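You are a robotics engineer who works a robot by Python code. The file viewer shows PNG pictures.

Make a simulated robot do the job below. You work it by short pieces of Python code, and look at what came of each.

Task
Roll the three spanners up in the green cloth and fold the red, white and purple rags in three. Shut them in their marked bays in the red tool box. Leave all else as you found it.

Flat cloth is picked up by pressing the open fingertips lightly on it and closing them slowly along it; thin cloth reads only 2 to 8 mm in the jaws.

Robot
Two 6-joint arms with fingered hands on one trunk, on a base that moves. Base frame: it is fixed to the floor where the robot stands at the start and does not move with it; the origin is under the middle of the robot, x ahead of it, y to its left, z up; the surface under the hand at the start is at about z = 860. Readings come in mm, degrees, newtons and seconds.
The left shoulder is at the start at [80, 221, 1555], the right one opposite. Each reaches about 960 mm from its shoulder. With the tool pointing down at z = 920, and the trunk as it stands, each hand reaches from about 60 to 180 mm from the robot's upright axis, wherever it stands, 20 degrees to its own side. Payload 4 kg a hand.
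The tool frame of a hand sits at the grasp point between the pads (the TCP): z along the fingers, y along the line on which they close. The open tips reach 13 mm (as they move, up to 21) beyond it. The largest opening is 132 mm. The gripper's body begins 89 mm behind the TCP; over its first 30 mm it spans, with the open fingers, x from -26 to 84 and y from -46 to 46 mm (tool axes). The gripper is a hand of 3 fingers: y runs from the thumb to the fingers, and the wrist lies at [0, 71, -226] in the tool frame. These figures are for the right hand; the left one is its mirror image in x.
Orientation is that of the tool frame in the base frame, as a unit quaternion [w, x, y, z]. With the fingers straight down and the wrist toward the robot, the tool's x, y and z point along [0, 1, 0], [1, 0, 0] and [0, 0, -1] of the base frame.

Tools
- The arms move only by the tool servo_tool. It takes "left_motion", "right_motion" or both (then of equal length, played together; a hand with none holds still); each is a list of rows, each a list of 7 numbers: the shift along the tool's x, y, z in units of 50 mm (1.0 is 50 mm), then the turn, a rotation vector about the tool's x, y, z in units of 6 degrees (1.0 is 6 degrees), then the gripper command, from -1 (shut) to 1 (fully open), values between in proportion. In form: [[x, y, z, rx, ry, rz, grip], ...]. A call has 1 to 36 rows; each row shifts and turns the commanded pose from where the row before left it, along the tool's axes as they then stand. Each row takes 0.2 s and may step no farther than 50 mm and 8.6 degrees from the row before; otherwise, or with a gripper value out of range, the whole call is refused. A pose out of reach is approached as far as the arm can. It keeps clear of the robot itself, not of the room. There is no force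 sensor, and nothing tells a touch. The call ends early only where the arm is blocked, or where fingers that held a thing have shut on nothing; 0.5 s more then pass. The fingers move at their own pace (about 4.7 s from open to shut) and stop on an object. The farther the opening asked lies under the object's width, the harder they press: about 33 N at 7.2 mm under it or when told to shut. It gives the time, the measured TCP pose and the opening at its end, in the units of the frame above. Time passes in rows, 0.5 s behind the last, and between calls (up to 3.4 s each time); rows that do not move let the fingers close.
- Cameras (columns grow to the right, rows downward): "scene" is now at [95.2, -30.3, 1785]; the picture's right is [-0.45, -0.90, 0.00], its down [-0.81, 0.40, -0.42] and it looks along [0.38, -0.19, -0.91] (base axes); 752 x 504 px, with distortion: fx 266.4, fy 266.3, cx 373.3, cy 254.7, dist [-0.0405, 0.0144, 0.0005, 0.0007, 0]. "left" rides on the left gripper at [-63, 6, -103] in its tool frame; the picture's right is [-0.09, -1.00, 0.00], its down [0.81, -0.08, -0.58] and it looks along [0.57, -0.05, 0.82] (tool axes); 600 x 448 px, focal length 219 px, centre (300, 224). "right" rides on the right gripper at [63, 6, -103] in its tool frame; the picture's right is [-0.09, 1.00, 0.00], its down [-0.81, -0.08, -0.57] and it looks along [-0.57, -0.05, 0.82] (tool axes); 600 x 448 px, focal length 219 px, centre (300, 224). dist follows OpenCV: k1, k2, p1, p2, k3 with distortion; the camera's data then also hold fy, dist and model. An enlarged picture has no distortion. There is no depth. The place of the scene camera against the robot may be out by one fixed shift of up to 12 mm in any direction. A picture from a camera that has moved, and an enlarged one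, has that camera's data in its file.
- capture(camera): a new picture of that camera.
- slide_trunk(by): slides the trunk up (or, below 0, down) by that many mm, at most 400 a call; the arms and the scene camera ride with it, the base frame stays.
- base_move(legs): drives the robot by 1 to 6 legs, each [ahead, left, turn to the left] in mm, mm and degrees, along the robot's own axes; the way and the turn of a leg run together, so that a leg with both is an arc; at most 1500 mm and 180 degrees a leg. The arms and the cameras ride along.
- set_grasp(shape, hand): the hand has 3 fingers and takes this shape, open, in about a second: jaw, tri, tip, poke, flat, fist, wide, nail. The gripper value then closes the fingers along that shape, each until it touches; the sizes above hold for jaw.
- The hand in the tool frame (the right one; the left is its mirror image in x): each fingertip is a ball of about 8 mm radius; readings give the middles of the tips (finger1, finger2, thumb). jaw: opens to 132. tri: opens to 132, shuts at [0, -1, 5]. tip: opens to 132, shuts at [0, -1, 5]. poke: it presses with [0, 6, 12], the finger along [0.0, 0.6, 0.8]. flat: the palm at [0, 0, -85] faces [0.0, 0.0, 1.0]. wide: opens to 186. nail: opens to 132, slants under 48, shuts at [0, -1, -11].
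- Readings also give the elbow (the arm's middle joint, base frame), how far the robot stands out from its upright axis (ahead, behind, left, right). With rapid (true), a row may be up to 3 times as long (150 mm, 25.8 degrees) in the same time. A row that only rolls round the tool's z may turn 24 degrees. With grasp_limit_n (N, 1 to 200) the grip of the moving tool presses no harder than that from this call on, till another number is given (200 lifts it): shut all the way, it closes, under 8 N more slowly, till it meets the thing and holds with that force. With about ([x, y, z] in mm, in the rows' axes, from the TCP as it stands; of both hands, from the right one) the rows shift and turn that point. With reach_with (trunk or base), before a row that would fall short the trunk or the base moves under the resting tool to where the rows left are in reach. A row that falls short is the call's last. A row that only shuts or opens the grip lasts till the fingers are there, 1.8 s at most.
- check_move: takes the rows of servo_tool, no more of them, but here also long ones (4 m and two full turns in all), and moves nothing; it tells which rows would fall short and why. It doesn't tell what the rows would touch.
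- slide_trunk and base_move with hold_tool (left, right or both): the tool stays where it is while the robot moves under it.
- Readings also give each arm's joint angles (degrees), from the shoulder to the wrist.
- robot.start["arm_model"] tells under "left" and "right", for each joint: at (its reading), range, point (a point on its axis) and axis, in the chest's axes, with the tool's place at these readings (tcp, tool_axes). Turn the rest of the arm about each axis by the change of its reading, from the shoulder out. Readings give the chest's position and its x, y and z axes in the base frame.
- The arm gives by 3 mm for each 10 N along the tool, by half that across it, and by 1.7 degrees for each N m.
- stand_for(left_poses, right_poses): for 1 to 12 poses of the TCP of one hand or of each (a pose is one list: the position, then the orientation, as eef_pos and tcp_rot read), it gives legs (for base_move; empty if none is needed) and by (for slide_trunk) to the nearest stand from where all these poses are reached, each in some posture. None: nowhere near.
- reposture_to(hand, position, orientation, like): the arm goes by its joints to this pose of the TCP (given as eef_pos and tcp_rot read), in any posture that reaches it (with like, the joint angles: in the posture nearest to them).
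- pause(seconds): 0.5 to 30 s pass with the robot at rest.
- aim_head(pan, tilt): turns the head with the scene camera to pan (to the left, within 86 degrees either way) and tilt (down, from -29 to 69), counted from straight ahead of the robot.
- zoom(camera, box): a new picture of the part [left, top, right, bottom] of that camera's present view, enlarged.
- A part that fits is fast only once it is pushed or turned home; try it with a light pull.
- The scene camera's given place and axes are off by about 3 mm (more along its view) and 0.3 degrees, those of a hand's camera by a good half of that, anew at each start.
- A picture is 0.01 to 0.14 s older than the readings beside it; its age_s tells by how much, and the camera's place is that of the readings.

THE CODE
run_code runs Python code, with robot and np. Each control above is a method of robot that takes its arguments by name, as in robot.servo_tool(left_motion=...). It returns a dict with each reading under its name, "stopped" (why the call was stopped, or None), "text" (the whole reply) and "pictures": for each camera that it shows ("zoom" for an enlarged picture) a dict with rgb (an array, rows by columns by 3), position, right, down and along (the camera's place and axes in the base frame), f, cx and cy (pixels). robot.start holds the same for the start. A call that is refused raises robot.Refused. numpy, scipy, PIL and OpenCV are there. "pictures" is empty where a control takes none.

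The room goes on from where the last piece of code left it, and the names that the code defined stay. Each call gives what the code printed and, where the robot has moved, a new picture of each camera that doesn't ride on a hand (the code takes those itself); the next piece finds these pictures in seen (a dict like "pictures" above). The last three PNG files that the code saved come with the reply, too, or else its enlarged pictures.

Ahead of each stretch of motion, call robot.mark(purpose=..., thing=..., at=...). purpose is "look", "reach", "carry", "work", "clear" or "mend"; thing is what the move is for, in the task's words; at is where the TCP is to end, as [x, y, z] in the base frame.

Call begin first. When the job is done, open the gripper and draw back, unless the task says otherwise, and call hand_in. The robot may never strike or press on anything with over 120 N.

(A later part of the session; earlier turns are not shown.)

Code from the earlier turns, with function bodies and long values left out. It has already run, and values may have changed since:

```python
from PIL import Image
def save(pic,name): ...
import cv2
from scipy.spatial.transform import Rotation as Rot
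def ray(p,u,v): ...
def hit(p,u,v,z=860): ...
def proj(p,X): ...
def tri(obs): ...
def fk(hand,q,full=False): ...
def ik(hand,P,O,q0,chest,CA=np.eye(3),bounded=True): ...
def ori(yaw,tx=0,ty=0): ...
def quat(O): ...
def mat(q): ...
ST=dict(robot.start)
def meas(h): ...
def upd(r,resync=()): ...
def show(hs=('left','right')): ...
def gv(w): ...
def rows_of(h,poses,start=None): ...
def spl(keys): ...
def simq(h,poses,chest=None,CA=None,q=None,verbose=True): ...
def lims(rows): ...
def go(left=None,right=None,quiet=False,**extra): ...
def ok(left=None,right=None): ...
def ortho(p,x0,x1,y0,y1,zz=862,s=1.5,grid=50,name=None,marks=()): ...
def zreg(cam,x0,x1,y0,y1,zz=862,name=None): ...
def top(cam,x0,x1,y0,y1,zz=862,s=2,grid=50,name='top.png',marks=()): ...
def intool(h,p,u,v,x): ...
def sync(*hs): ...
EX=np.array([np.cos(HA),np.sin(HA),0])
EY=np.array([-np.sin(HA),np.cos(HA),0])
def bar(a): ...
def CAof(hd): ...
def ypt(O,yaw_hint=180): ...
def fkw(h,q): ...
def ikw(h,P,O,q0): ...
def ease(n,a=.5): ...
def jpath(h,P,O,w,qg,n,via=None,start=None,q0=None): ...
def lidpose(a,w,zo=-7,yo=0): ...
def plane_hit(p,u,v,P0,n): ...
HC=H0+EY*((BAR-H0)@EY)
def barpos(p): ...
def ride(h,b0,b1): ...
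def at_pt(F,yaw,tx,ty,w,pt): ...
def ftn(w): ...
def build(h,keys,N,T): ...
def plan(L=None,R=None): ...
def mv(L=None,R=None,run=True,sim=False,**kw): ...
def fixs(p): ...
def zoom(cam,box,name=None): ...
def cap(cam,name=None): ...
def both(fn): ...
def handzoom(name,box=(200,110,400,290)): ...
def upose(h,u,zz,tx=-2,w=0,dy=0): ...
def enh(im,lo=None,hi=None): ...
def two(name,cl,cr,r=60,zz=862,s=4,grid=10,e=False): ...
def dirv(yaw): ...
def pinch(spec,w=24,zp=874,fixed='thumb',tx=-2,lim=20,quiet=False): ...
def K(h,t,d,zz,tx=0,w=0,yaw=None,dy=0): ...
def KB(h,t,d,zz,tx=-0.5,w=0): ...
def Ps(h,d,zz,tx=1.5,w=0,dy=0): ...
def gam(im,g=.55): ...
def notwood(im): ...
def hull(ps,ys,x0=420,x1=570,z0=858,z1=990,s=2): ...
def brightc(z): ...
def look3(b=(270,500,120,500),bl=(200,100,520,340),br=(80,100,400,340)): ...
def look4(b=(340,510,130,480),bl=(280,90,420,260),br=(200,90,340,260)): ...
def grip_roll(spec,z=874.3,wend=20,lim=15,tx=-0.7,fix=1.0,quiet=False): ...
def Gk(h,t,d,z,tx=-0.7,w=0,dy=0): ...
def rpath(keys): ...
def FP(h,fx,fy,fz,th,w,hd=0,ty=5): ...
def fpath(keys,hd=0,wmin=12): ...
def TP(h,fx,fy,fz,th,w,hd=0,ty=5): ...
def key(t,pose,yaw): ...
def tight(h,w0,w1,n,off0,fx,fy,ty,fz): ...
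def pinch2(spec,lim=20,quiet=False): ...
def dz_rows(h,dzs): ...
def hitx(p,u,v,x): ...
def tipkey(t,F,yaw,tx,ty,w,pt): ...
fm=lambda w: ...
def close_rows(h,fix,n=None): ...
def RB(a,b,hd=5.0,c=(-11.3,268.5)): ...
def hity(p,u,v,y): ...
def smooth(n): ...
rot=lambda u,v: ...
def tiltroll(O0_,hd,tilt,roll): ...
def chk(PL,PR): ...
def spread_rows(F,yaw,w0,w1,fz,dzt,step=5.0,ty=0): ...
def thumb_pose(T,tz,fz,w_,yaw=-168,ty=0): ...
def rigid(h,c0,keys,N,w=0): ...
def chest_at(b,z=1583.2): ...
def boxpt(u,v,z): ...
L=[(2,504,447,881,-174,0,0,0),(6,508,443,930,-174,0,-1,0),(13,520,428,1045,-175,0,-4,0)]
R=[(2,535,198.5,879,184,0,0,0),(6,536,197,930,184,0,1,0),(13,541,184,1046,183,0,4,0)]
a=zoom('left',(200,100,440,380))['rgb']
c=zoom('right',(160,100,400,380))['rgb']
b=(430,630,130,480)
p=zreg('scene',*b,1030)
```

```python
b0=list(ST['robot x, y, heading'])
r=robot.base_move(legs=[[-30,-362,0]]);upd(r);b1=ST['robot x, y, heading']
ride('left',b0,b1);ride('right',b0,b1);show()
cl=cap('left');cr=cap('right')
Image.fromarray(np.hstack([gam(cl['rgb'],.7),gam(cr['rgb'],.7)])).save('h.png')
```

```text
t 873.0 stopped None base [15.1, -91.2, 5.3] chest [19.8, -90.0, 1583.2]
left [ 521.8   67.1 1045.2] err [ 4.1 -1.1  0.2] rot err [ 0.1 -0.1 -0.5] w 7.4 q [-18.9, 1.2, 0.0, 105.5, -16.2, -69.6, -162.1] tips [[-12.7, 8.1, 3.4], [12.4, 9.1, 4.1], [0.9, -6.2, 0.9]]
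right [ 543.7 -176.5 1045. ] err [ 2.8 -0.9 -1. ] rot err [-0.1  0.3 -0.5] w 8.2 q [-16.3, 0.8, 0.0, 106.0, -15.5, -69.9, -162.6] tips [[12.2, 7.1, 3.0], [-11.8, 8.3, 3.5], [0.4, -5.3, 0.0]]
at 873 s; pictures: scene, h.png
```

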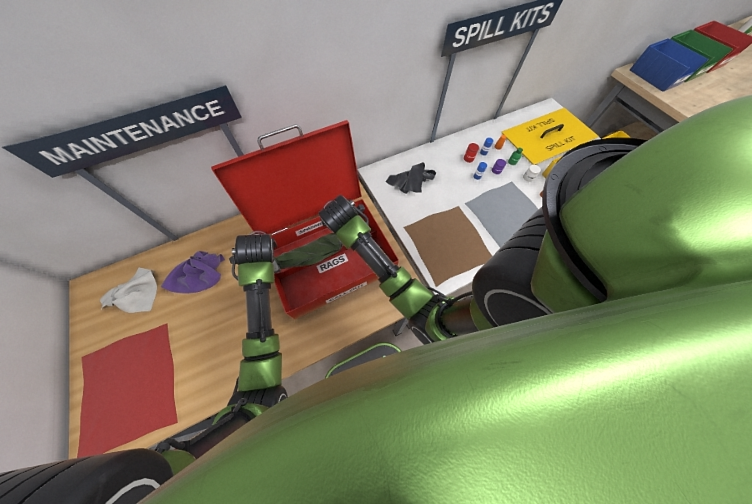

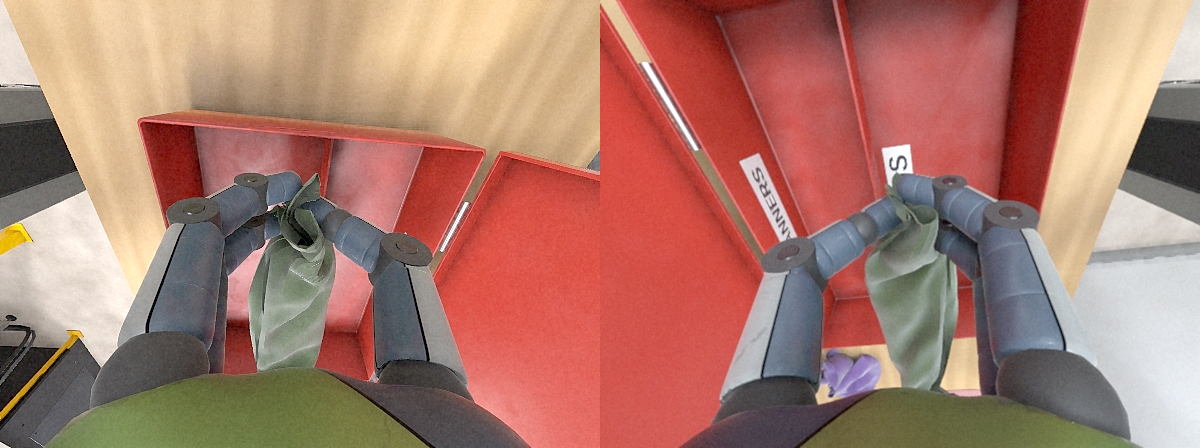

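```python
sync('left','right')
def drawbox(p,sc=2):
    im=cv2.resize(gam(p['rgb'],.7),None,fx=sc,fy=sc)
    def line(a,b,c):
        pts=proj(p,np.linspace(a,b,30));pts=pts[pts[:,0]>-9000]
        for q in pts: cv2.circle(im,(int((q[0]+.5)*sc),int((q[1]+.5)*sc)),1,c,-1)
    for z,c in((960,(0,255,255)),(862,(0,255,0))):
        cs=[boxpt(-5,205,z),boxpt(-5,-205,z),boxpt(-298,-205,z),boxpt(-298,205,z)]
        for i in range(4): line(cs[i],cs[(i+1)%4],c)
    line(boxpt(-131,205,910),boxpt(-131,-205,910),(255,255,0))
    return im
Image.fromarray(drawbox(cl)).save('h.png');Image.fromarray(drawbox(cr)).save('h2.png')
```

```text
at 873 s; pictures: h.png, h2.png
```

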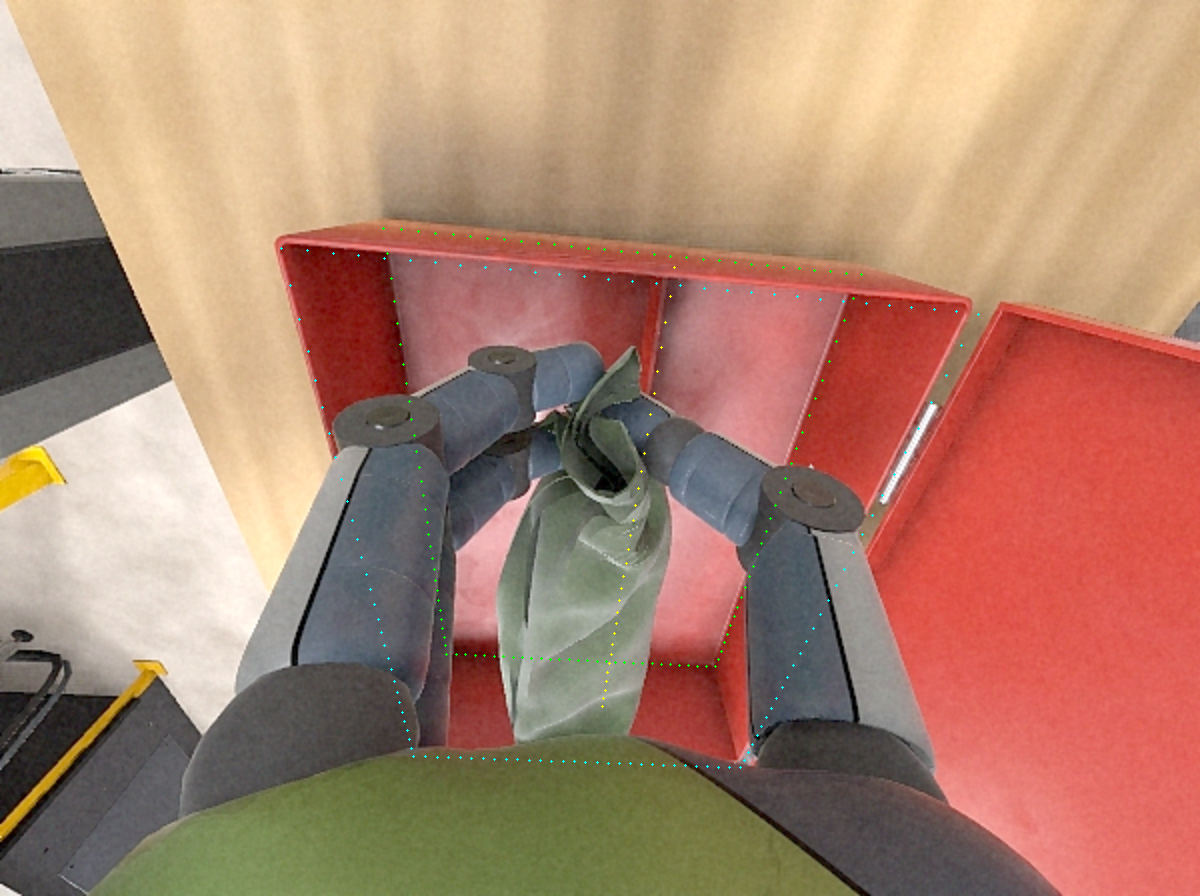

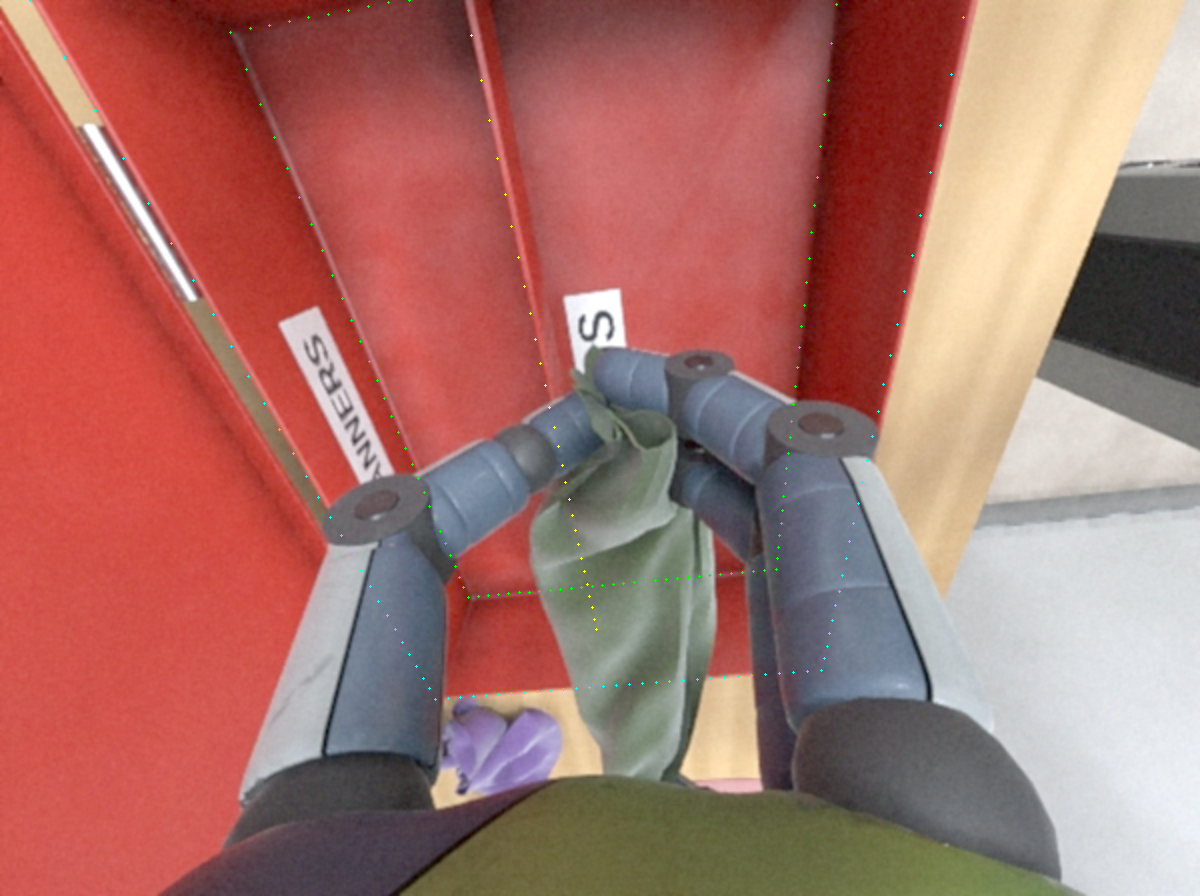

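```python
def bk(t,u,v,z,yaw,tx,ty,w): return (t,*boxpt(u,v,z),yaw,tx,ty,w)
L=[bk(6,-95,140,1020,-175,2,-6,0),bk(10,-64,128,965,-175,3,-8,0),bk(14,-60,125,903,-175,4,-8,0),bk(17,-67,125,880.5,-175,4,-8,0)]
R=[bk(6,-95,-104,1021,179,2,6,0),bk(10,-64,-116,966,177,3,8,0),bk(14,-60,-119,904,177,4,8,0),bk(17,-67,-119,881,177,4,8,0)]
mv(L,R,run=False,sim=True)
```

```text
left max err 0.0 max dq 5 qmin [ -23.5    4.1    0.    43.9  -39.8  -68.7 -161.2] qmax [ -19.6   24.7    0.   101.6  -17.   -35.5 -133.4]
right max err 0.0 max dq 5 qmin [ -14.5    2.9    0.    54.4  -31.9  -68.5 -164. ] qmax [  -9.    18.1    0.   103.1  -15.3  -35.  -145.5]
ok 17
at 876 s; pictures: scene
```

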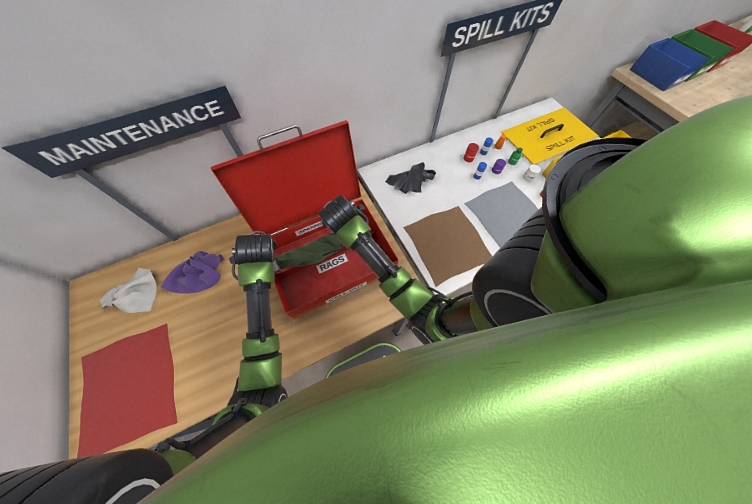

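```python
L=[bk(6,-97,140,1020,-175,2,-6,0),bk(10,-67,128,965,-175,3,-8,0),bk(14,-63,125,903,-175,4,-8,0),bk(17,-69,125,881,-175,4,-8,0)]
R=[bk(6,-97,-104,1021,183,2,6,0),bk(10,-67,-116,966,183,3,8,0),bk(14,-63,-119,904,183,4,8,0),bk(17,-69,-119,881.5,183,4,8,0)]
if mv(L,R,run=False,sim=True): mv(L,R)
a=zoom('left',(160,80,460,330))['rgb'];c=zoom('right',(140,80,440,330))['rgb']
Image.fromarray(np.hstack([gam(a,.7),gam(c,.7)])).save('h.png')
b=(520,760,-330,120)
p=zreg('scene',*b,870);Image.fromarray(gam(ortho(p,*b,870,2.2,25),.7)).save('o2.png')
```

```text
left max err 0.0 max dq 5 qmin [ -23.6    4.1    0.    44.9  -39.5  -68.7 -161.2] qmax [ -19.6   24.1    0.   101.7  -17.   -35.9 -133.7]
right max err 0.0 max dq 4 qmin [ -14.4    2.7    0.    56.7  -24.6  -68.4 -168.1] qmax [  -8.1   16.5    0.   103.2  -13.8  -32.6 -156.7]
ok 17
t 883.9 stopped None base [15.1, -91.3, 5.3] chest [20.3, -92.5, 1583.3]
left [626.1  16.9 881.8] err [ 0.  -1.4  0.8] rot err [-0.1  0.3 -0.2] w 7.2 q [-23.6, 22.9, 0.0, 47.3, -38.1, -36.8, -135.3] tips [[-12.7, 8.1, 3.4], [12.4, 9.1, 4.1], [0.9, -6.2, 0.9]]
right [ 647.9 -226.5  881.8] err [-0.3 -1.8  0.3] rot err [ 0.1  0.2 -0.1] w 8.2 q [-8.3, 15.4, 0.0, 58.6, -24.4, -33.4, -156.9] tips [[12.2, 7.1, 3.0], [-11.5, 8.3, 3.4], [0.4, -5.3, 0.0]]
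at 884 s; pictures: scene, h.png, o2.png
```

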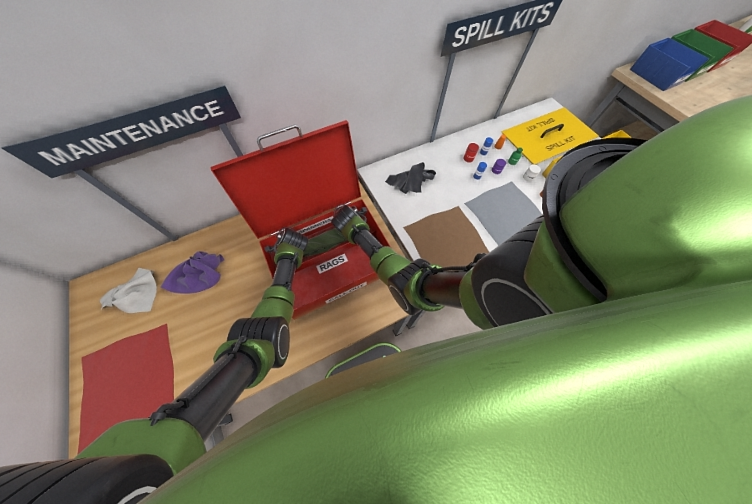

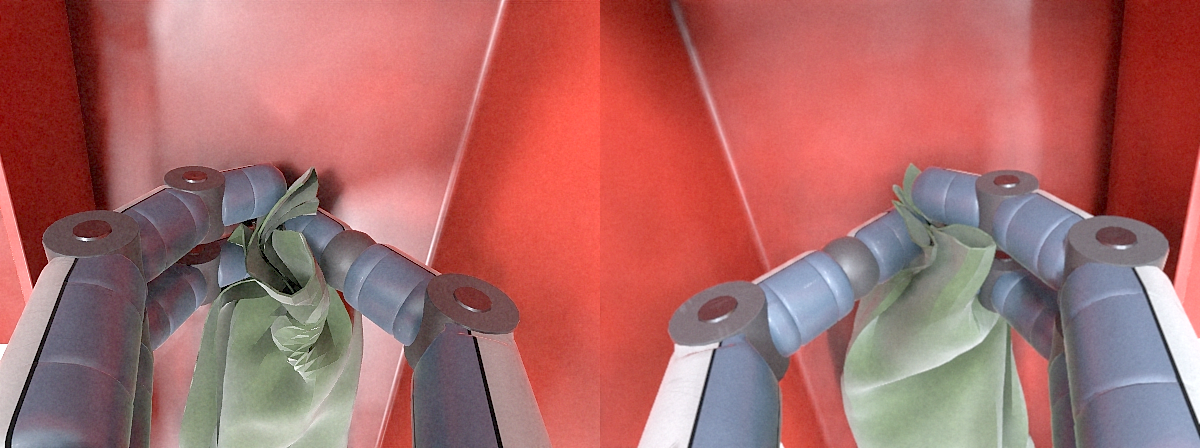

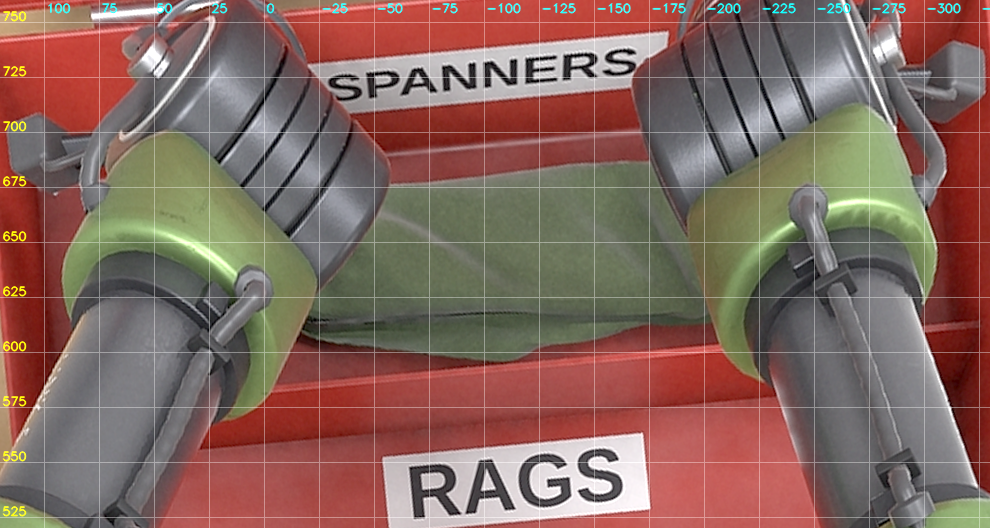

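```python
robot.mark(purpose='clear',thing='green cloth roll',at=[520,60,1045])
L=[bk(1,-69,125,880,-175,4,-8,4),bk(6,-69,126,880,-175,4,-8,27),bk(9,-69,136,893,-175,4,-8,27),bk(13,-74,140,965,-175,3,-7,27),bk(19,-160,160,1045,-175,0,-2,27)]
R=[bk(1,-69,-119,880.5,183,4,8,4),bk(6,-69,-120,880.5,183,4,8,27),bk(9,-69,-130,893,183,4,8,27),bk(13,-74,-130,965,183,3,7,27),bk(19,-160,-95,1045,183,0,2,27)]
if mv(L,R,run=False,sim=True): mv(L,R)
b=(520,760,-330,120)
ps={c:zreg(c,*b,870) for c in('scene','left','right')}
Image.fromarray(np.vstack([gam(ortho(ps[c],*b,870,2.2,25),.7) for c in ps])).save('o2.png')
```

```text
left max err 0.0 max dq 6 qmin [ -23.4    3.6    0.    44.8  -39.5  -69.  -160. ] qmax [ -20.1   24.     0.   102.4  -15.2  -35.6 -133.8]
right max err 0.0 max dq 5 qmin [ -10.1    1.     0.    56.4  -25.1  -67.8 -169.9] qmax [  -6.6   16.5    0.   105.5  -10.   -32.5 -156.1]
ok 19
t 890.3 stopped None base [15.1, -91.3, 5.3] chest [19.3, -92.1, 1583.2]
left [ 531.8   44.1 1045.6] err [-0.5 -0.8  0.6] rot err [ 0.2  0.2 -0.2] w 28.1 q [-20.5, 3.2, 0.0, 103.3, -15.4, -69.4, -160.1] tips [[-12.1, 21.5, 5.2], [11.3, 20.6, 4.9], [0.6, -21.7, 4.0]]
right [ 553.9 -210.1 1045.2] err [-1.5 -1.1  0.2] rot err [ 0.2  0.1 -0.1] w 27.2 q [-10.0, 0.3, 0.0, 106.6, -9.8, -67.9, -168.0] tips [[11.7, 21.8, 5.1], [-11.9, 21.2, 5.9], [-0.5, -23.5, 4.2]]
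at 890 s; pictures: scene, o2.png
```

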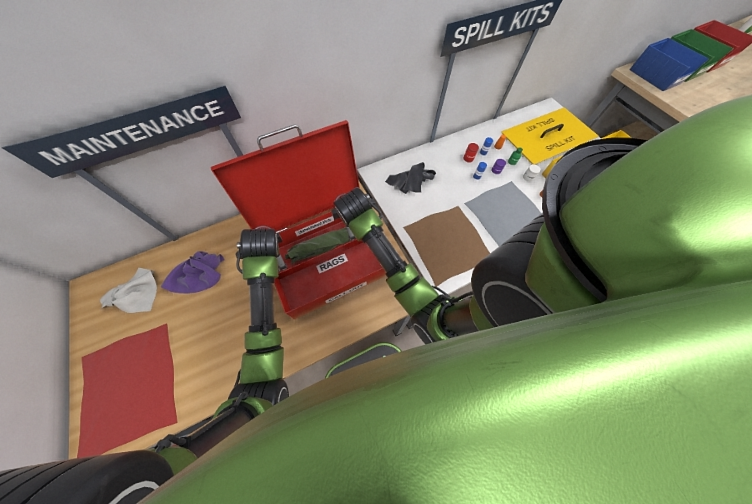

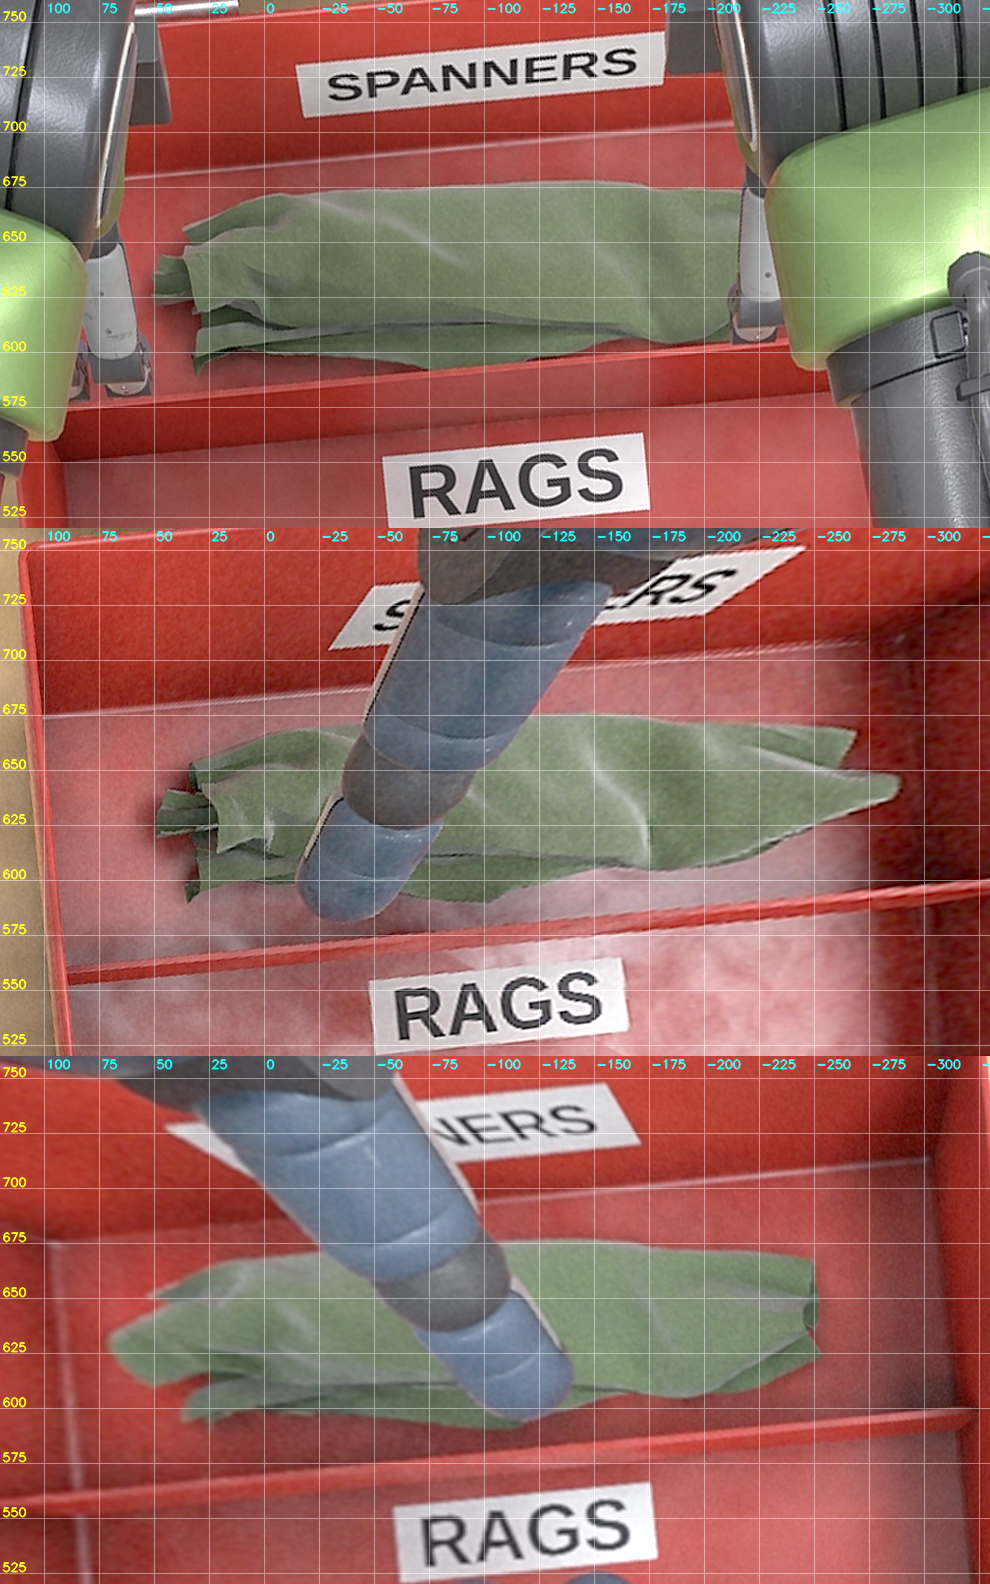

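```python
z=zoom('scene',(0,200,300,480),'z.png')
p=cap('scene')
for uv in[(70,283),(70,400),(0,255)]:
    print(uv,hit(p,*uv,860),hit(p,*uv,0))
b=(150,900,250,900)
p=zreg('scene',*b,862);Image.fromarray(gam(ortho(p,*b,862,1.4,50),.8)).save('o2.png')
```

```text
(70, 283) [836.7 860.7 860. ] [1495.2 1740.6    0. ]
(70, 400) [396.5 821.  860. ] [ 657.9 1665.1    0. ]
(0, 255) [1070.8 1129.3  860. ] [1940.4 2251.5    0. ]
at 890 s; pictures: z.png, o2.png
```

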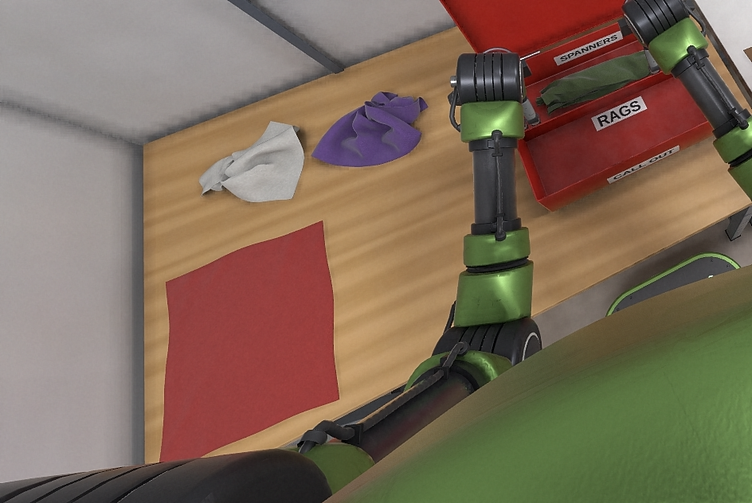

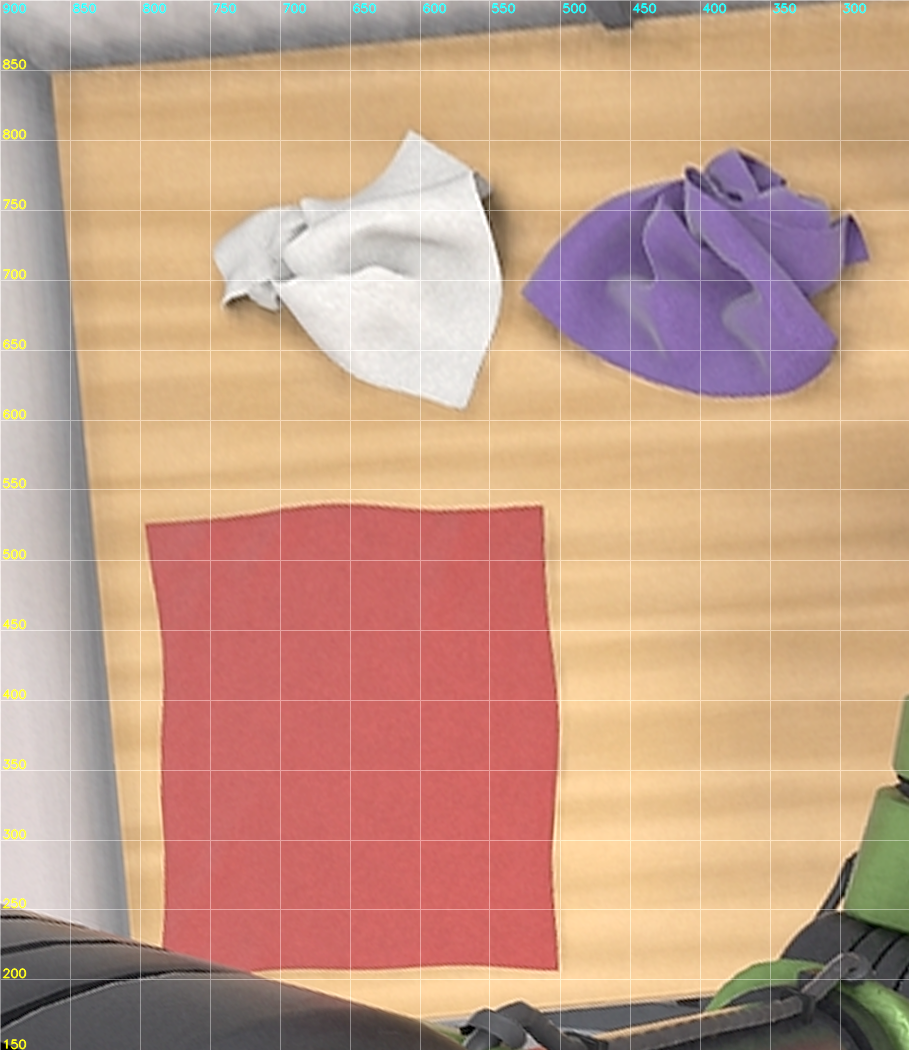

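```python
b=(-110,345,5.3)
def BP(a,l,z,b=b):
    c,s=np.cos(np.radians(b[2])),np.sin(np.radians(b[2]));return np.array([b[0]+a*c-l*s,b[1]+a*s+l*c,z])
for cz in(1583,1500,1440):
    ch,CA=chest_at(b,cz);print(cz)
    simq('left',[(BP(500,150,900),ori(-175),0),(BP(685,118,872),ori(-175,-2),0),(BP(580,118,960),ori(-175,10),0),(BP(460,118,880),ori(-175,30),0),(BP(340,118,880),ori(-175,30),0),(BP(340,118,872),ori(-175,0),0),(BP(500,130,873),ori(-179,0),0),(BP(520,-130,873),ori(-175,0),0)],chest=ch,CA=CA)
```

```text
1583
1 [374.  540.5 900. ] [ -11.    -2.     0.    84.3  -10.   -43.5 -164.5] e0 dq26
2 [561.2 525.8 872. ] [ -10.4   42.5    0.    12.1  -21.9  -16.3 -150.9] e13 dq72
3 [456.6 516.1 960. ] [ -17.3   50.7    0.     1.   -40.5  -30.8 -131. ] e116 dq20
4 [337.1 505.  880. ] [ -37.4   18.7    0.     1.  -134.8  -74.4  -17.8] e101 dq113
5 [217.6 493.9 880. ] [ -72.2   11.6    0.     1.  -102.9  -90.6  -15.8] e115 dq35
6 [217.6 493.9 872. ] [-41.1  32.4   0.    1.  -58.2 -49.1 -94.8] e159 dq79
7 [375.9 520.6 873. ] [ -14.5   41.7    0.     1.   -23.3  -22.1 -150. ] e96 dq55
8 [419.8 263.6 873. ] [-43.3  46.3   0.    1.  -58.6 -31.5 -89.8] e11 dq60
1500
1 [374.  540.5 900. ] [ -11.    -3.5    0.    99.9   -8.1  -57.4 -167.4] e0 dq12
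2 [561.2 525.8 872. ] [ -10.4   31.     0.    48.3   -9.3  -42.3 -165.1] e0 dq52
3 [456.6 516.1 960. ] [ -14.3    4.2    0.    98.6  -13.1  -54.6 -163.2] e0 dq50
4 [337.1 505.  880. ] [ -25.5  -20.9    0.   100.8  -64.5  -26.3 -108.8] e0 dq54
5 [217.6 493.9 880. ] [-48.2 -35.    0.  108.8 -77.4 -45.5 -86.9] e0 dq23
6 [217.6 493.9 872. ] [ -27.5  -24.9    0.   113.3  -21.3  -53.8 -145.5] e0 dq59
7 [375.9 520.6 873. ] [ -13.3   -2.8    0.    94.7   -7.3  -52.7 -168.6] e0 dq23
8 [419.8 263.6 873. ] [ -43.1   21.6    0.    63.3  -31.   -57.5 -126.7] e0 dq42
1440
1 [374.  540.5 900. ] [ -11.    -2.6    0.   109.    -7.4  -67.3 -168.9] e0 dq10
2 [561.2 525.8 872. ] [ -10.4   28.5    0.    62.7   -7.7  -54.  -167.4] e0 dq46
3 [456.6 516.1 960. ] [ -14.3    6.1    0.   106.6  -11.8  -64.2 -165.7] e0 dq44
4 [337.1 505.  880. ] [ -25.5  -22.7    0.   112.2  -49.7  -31.6 -125.6] e0 dq40
5 [217.6 493.9 880. ] [-48.1 -37.9   0.  120.5 -69.4 -48.  -98.5] e0 dq27
6 [217.6 493.9 872. ] [ -27.5  -25.4    0.   123.6  -19.2  -63.1 -149.5] e0 dq51
7 [375.9 520.6 873. ] [ -13.3   -2.7    0.   104.6   -6.5  -62.6 -170. ] e0 dq23
8 [419.8 263.6 873. ] [ -43.1   20.4    0.    75.1  -28.2  -66.8 -132.7] e0 dq37
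at 890 s; pictures: none, as the robot has not moved
```

```python
robot.mark(purpose='reach',thing='red rag',at=[372,535,873])
r=robot.base_move(legs=[[-84,446,0]]);upd(r)
r=robot.slide_trunk(by=-100);upd(r);sync('left','right');show()
b=(150,900,150,900)
p=zreg('scene',*b,862);Image.fromarray(gam(ortho(p,*b,862,1.3,50),.8)).save('o2.png')
cl=cap('left');cr=cap('right')
Image.fromarray(np.hstack([gam(cl['rgb'],.7),gam(cr['rgb'],.7)])).save('h.png')
```

```text
t 894.9 stopped None base [-108.0, 336.7, 5.0] chest [-102.4, 335.4, 1483.3]
left [409.8 472.1 946.7] err [0. 0. 0.] rot err [0. 0. 0.] w 28.1 q [-20.4, 3.2, 0.0, 103.5, -15.4, -69.6, -160.1] tips [[-12.1, 21.5, 5.2], [11.3, 20.6, 4.9], [0.6, -21.7, 4.0]]
right [431.4 218.1 946.8] err [0. 0. 0.] rot err [0. 0. 0.] w 27.2 q [-10.0, 0.2, 0.0, 107.0, -9.9, -68.2, -168.0] tips [[11.7, 21.8, 5.1], [-11.9, 21.2, 5.9], [-0.5, -23.5, 4.2]]
at 895 s; pictures: scene, o2.png, h.png
```

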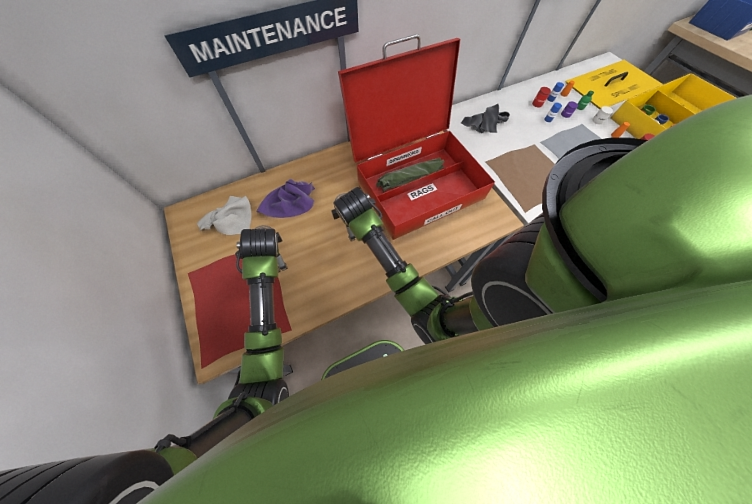

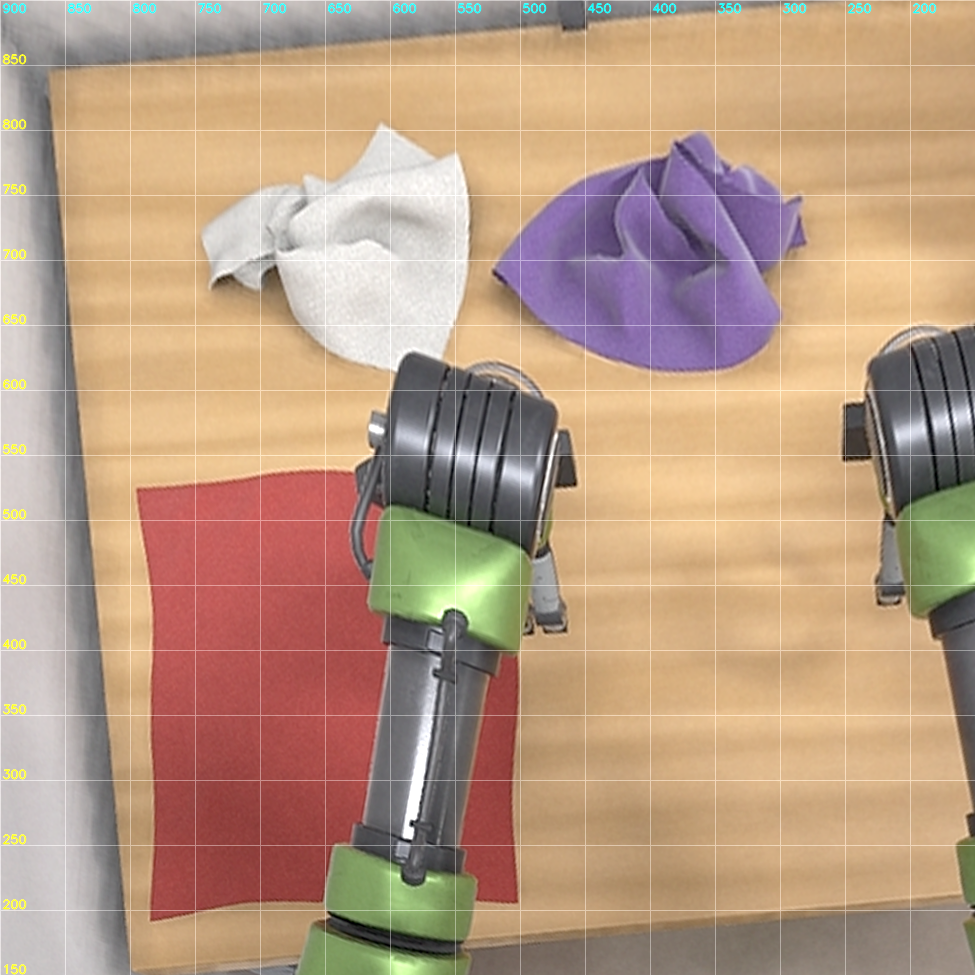

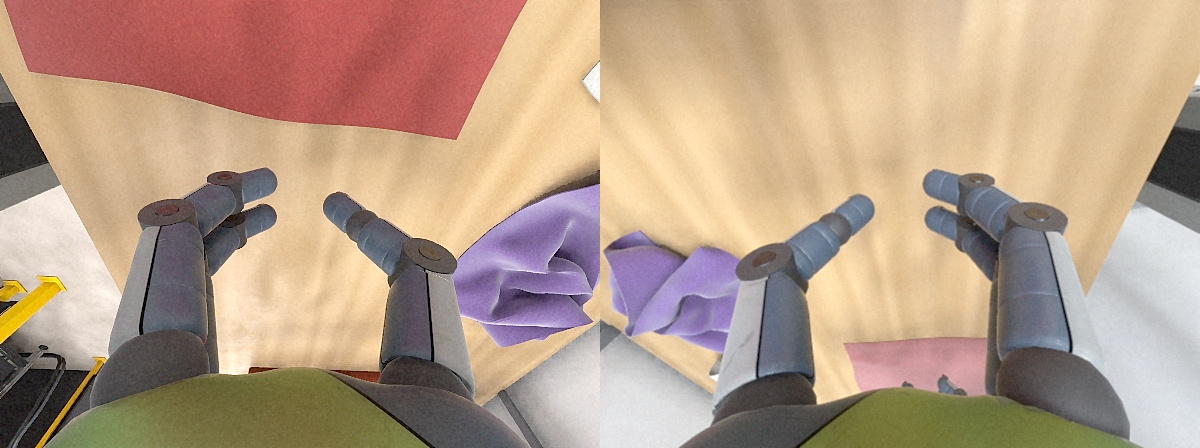

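```python
L=[(7,380,518,915,-173,0,0,65),(12,371,528,880,-172,0,0,92),(14,371,528,873.2,-172,0,0,92)]
R=[(14,520,140,985,180,0,0,27)]
if mv(L,R,run=False,sim=True):
    mv(L,R)
    robot.mark(purpose='carry',thing='red rag',at=[425,263,873])
    L=[(3,374,512,873.2,-172,0,0,92),(17,421,280,873.2,-169,0,0,92),(20,425,263,873.2,-169,0,0,92)]
    if mv(L,None,run=False,sim=True): mv(L,None)
b=(180,660,180,700)
p=zreg('scene',*b,862);Image.fromarray(gam(ortho(p,*b,862,1.8,50),.8)).save('o2.png')
cap('left','h.png');
```

```text
left max err 0.0 max dq 1 qmin [ -19.1   -4.7    0.    99.6  -14.4  -68.6 -163. ] qmax [ -12.4    2.5    0.   105.2  -11.1  -56.6 -160.8]
right max err 13.7 max dq 1 qmin [  -8.8    1.6    0.    96.8   -9.   -70.1 -173. ] qmax [   1.6   13.2    0.   105.6   -5.2  -68.3 -169.1]
right hand would fall short: row 8, 10, 12 (row 8: joint 6 at its end (1 is at the shoulder); short by 11.0 mm and 1.0 degrees; no clear posture reaches the last pose from here; it does with the base 71.0 mm ahead and 71.0 to the left; it does with the tool turned by [-11.0, -11.0, 0.0] degrees about the base axes; with reach_with the robot looks for a place from which the rows are in reach)
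left fingertips at the last pose, as now bent (base frame): [[348.0, 536.0, 867.0], [352.0, 513.0, 867.0], [393.0, 531.0, 868.0]]
right fingertips at the last pose, as now bent (base frame): [[499.0, 128.0, 979.0], [499.0, 152.0, 979.0], [544.0, 140.0, 980.0]]
NOT RUN
at 895 s; pictures: scene, o2.png, h.png
```

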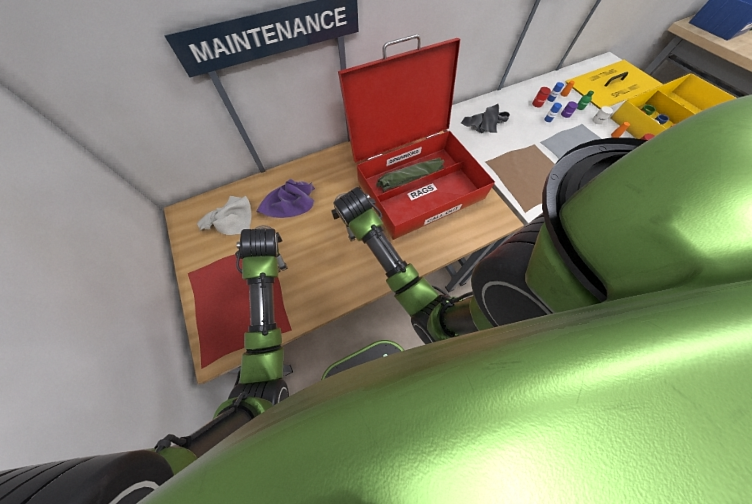

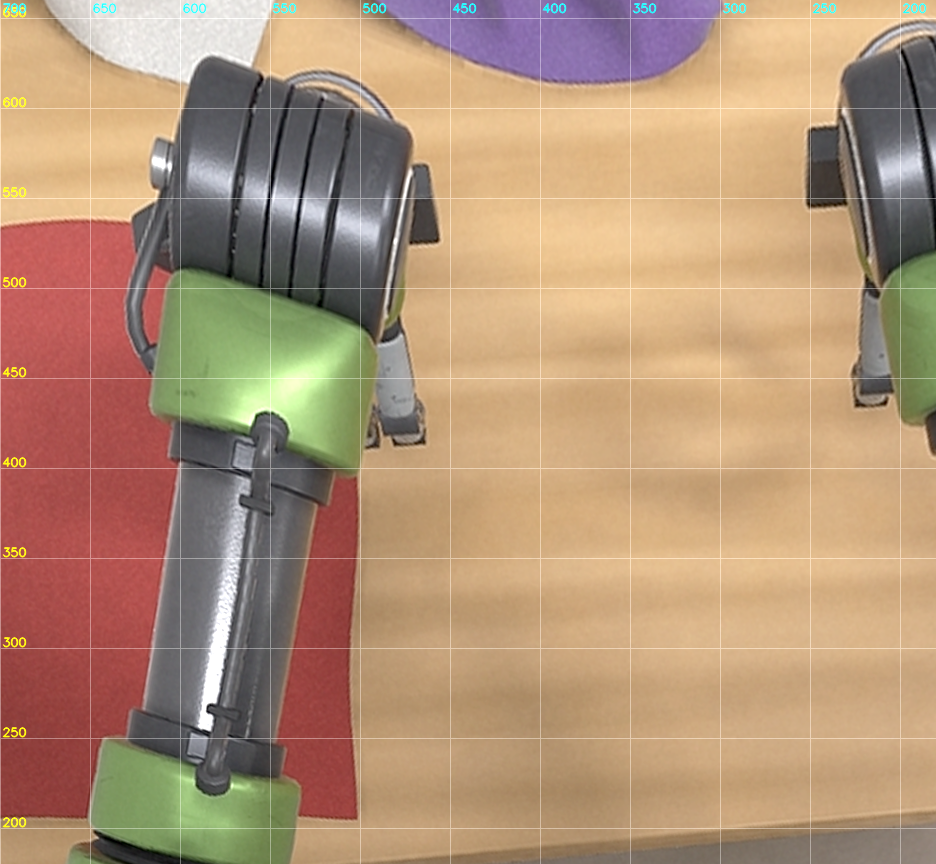

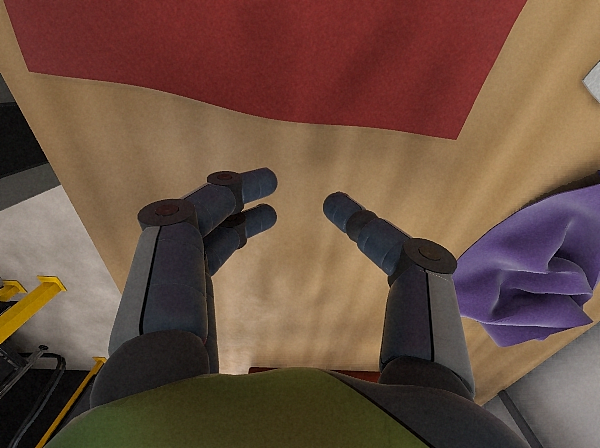

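```python
robot.mark(purpose='reach',thing='red rag',at=[371,528,873])
L=[(7,380,518,915,-173,0,0,65),(12,371,528,880,-172,0,0,92),(14,371,528,873.2,-172,0,0,92)]
R=[(14,500,150,975,172,0,0,27)]
if mv(L,R,run=False,sim=True):
    mv(L,R)
    robot.mark(purpose='carry',thing='red rag',at=[425,263,873])
    L=[(3,374,512,873.2,-172,0,0,92),(17,421,280,873.2,-169,0,0,92),(20,425,263,873.2,-169,0,0,92)]
    if mv(L,None,run=False,sim=True): mv(L,None)
b=(180,660,180,700)
p=zreg('scene',*b,862);Image.fromarray(gam(ortho(p,*b,862,1.8,50),.8)).save('o2.png')
cap('left','h.png');
```

```text
left max err 0.0 max dq 1 qmin [ -19.1   -4.7    0.    99.6  -14.4  -68.6 -163. ] qmax [ -12.4    2.5    0.   105.2  -11.1  -56.6 -160.8]
right max err 0.0 max dq 1 qmin [  -9.     1.4    0.    99.2   -9.5  -70.5 -168.3] qmax [   0.3   10.3    0.   105.7   -8.7  -68.3 -167.2]
ok 14
t 899.0 stopped None base [-108.0, 336.7, 5.0] chest [-103.2, 335.4, 1483.4]
left [371.3 527.7 874.7] err [ 0.3 -0.3  1.5] rot err [-0.   0.5  0.1] w 92.5 q [-12.4, -4.9, 0.0, 100.4, -11.5, -57.5, -161.7] tips [[-11.8, 54.4, 5.9], [11.9, 54.0, 5.1], [-0.1, -54.8, 3.8]]
right [500.5 149.6 973.6] err [ 0.5 -0.4 -1.4] rot err [ 0.   0.2 -0.2] w 27.2 q [0.3, 10.0, 0.0, 99.8, -8.8, -70.8, -167.0] tips [[11.7, 21.8, 5.1], [-11.9, 21.2, 5.9], [-0.5, -23.5, 4.2]]
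left max err 0.0 max dq 3 qmin [ -43.    -4.4    0.    67.   -32.7  -63.8 -160.9] qmax [ -13.    21.1    0.    99.3  -12.2  -56.7 -122.7]
ok 20
t 903.4 stopped None base [-108.0, 336.7, 5.0] chest [-102.8, 334.7, 1483.3]
left [425.5 263.2 875. ] err [0.5 0.2 1.8] rot err [-0.2  0.1 -0.1] w 80.6 q [-43.0, 20.4, 0.0, 68.8, -32.3, -64.2, -123.4] tips [[-12.3, 46.6, 5.3], [12.2, 47.4, 5.0], [0.0, -50.1, 3.5]]
at 903 s; pictures: scene, o2.png, h.png
```

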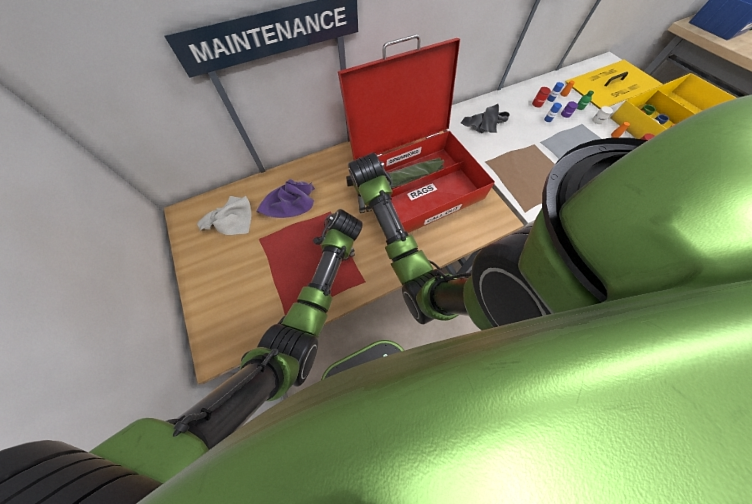

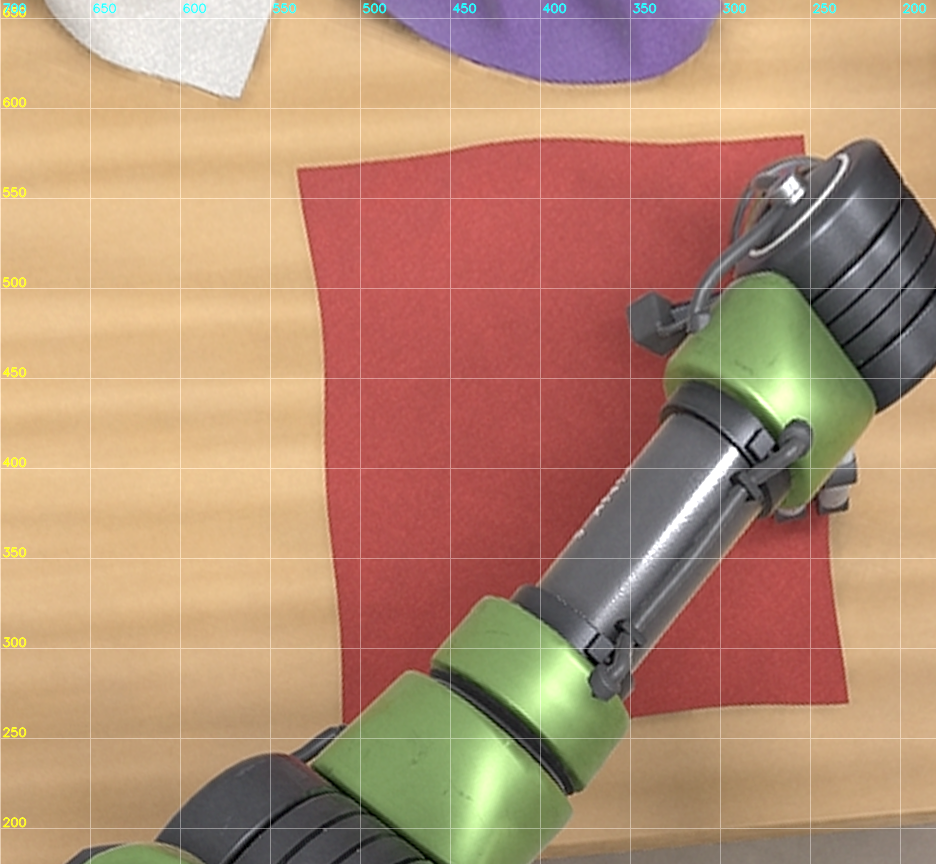

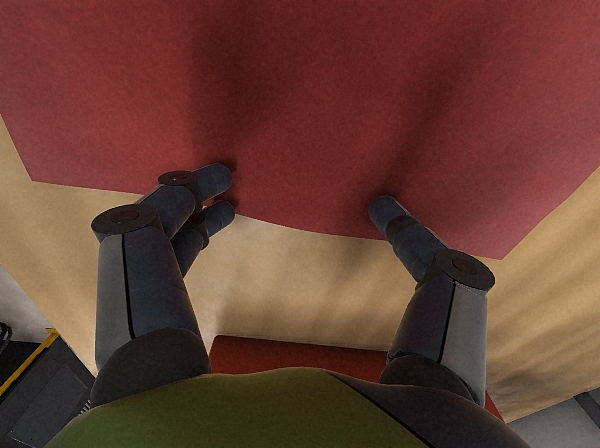

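```python
robot.mark(purpose='reach',thing='far corners of the red rag',at=[558,510,872])
L=[(2,425,264,888,-169,0,0,85),(8,490,400,925,-172,-1,0,52),(14,556,508,902,-175,-2,0,28)]
R=[(4,505,155,975,173,0,0,28),(10,555,240,935,181,-1,0,28),(14,571,279,902,183,-2,0,28)]
if mv(L,R,run=False,sim=True): mv(L,R)
two('o.png',(560,510),(575,278),r=50,zz=861.5,s=5,grid=10,e=True)
b=(200,640,180,600)
p=zreg('scene',*b,862);Image.fromarray(gam(ortho(p,*b,862,2,25),.8)).save('o2.png')
```

```text
left max err 0.0 max dq 5 qmin [ -42.9   18.3    0.    63.5  -32.3  -66.6 -165.8] qmax [ -11.4   26.7    0.    79.4   -8.6  -53.2 -123.6]
right max err 0.0 max dq 4 qmin [ -11.4   10.4    0.    65.3  -10.2  -70.5 -167.7] qmax [   0.2   25.6    0.    99.    -8.3  -54.2 -163.2]
ok 14
t 906.6 stopped None base [-108.0, 336.7, 5.0] chest [-100.4, 336.2, 1483.3]
left [555.9 508.4 900.8] err [-0.1  0.4 -1.2] rot err [-0.1  0.1  0.1] w 28.3 q [-11.5, 25.6, 0.0, 65.7, -8.7, -54.0, -165.8] tips [[-12.3, 21.7, 5.9], [12.5, 21.9, 4.5], [-0.3, -24.7, 4.9]]
right [572.2 278.9 901.1] err [ 1.2 -0.1 -0.9] rot err [-0.2 -0.3 -0.2] w 27.2 q [-11.6, 24.5, 0.0, 67.3, -10.7, -54.7, -162.9] tips [[11.7, 21.8, 5.1], [-11.9, 21.2, 5.9], [-0.5, -23.5, 4.2]]
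at 907 s; pictures: scene, o.png, o2.png
```

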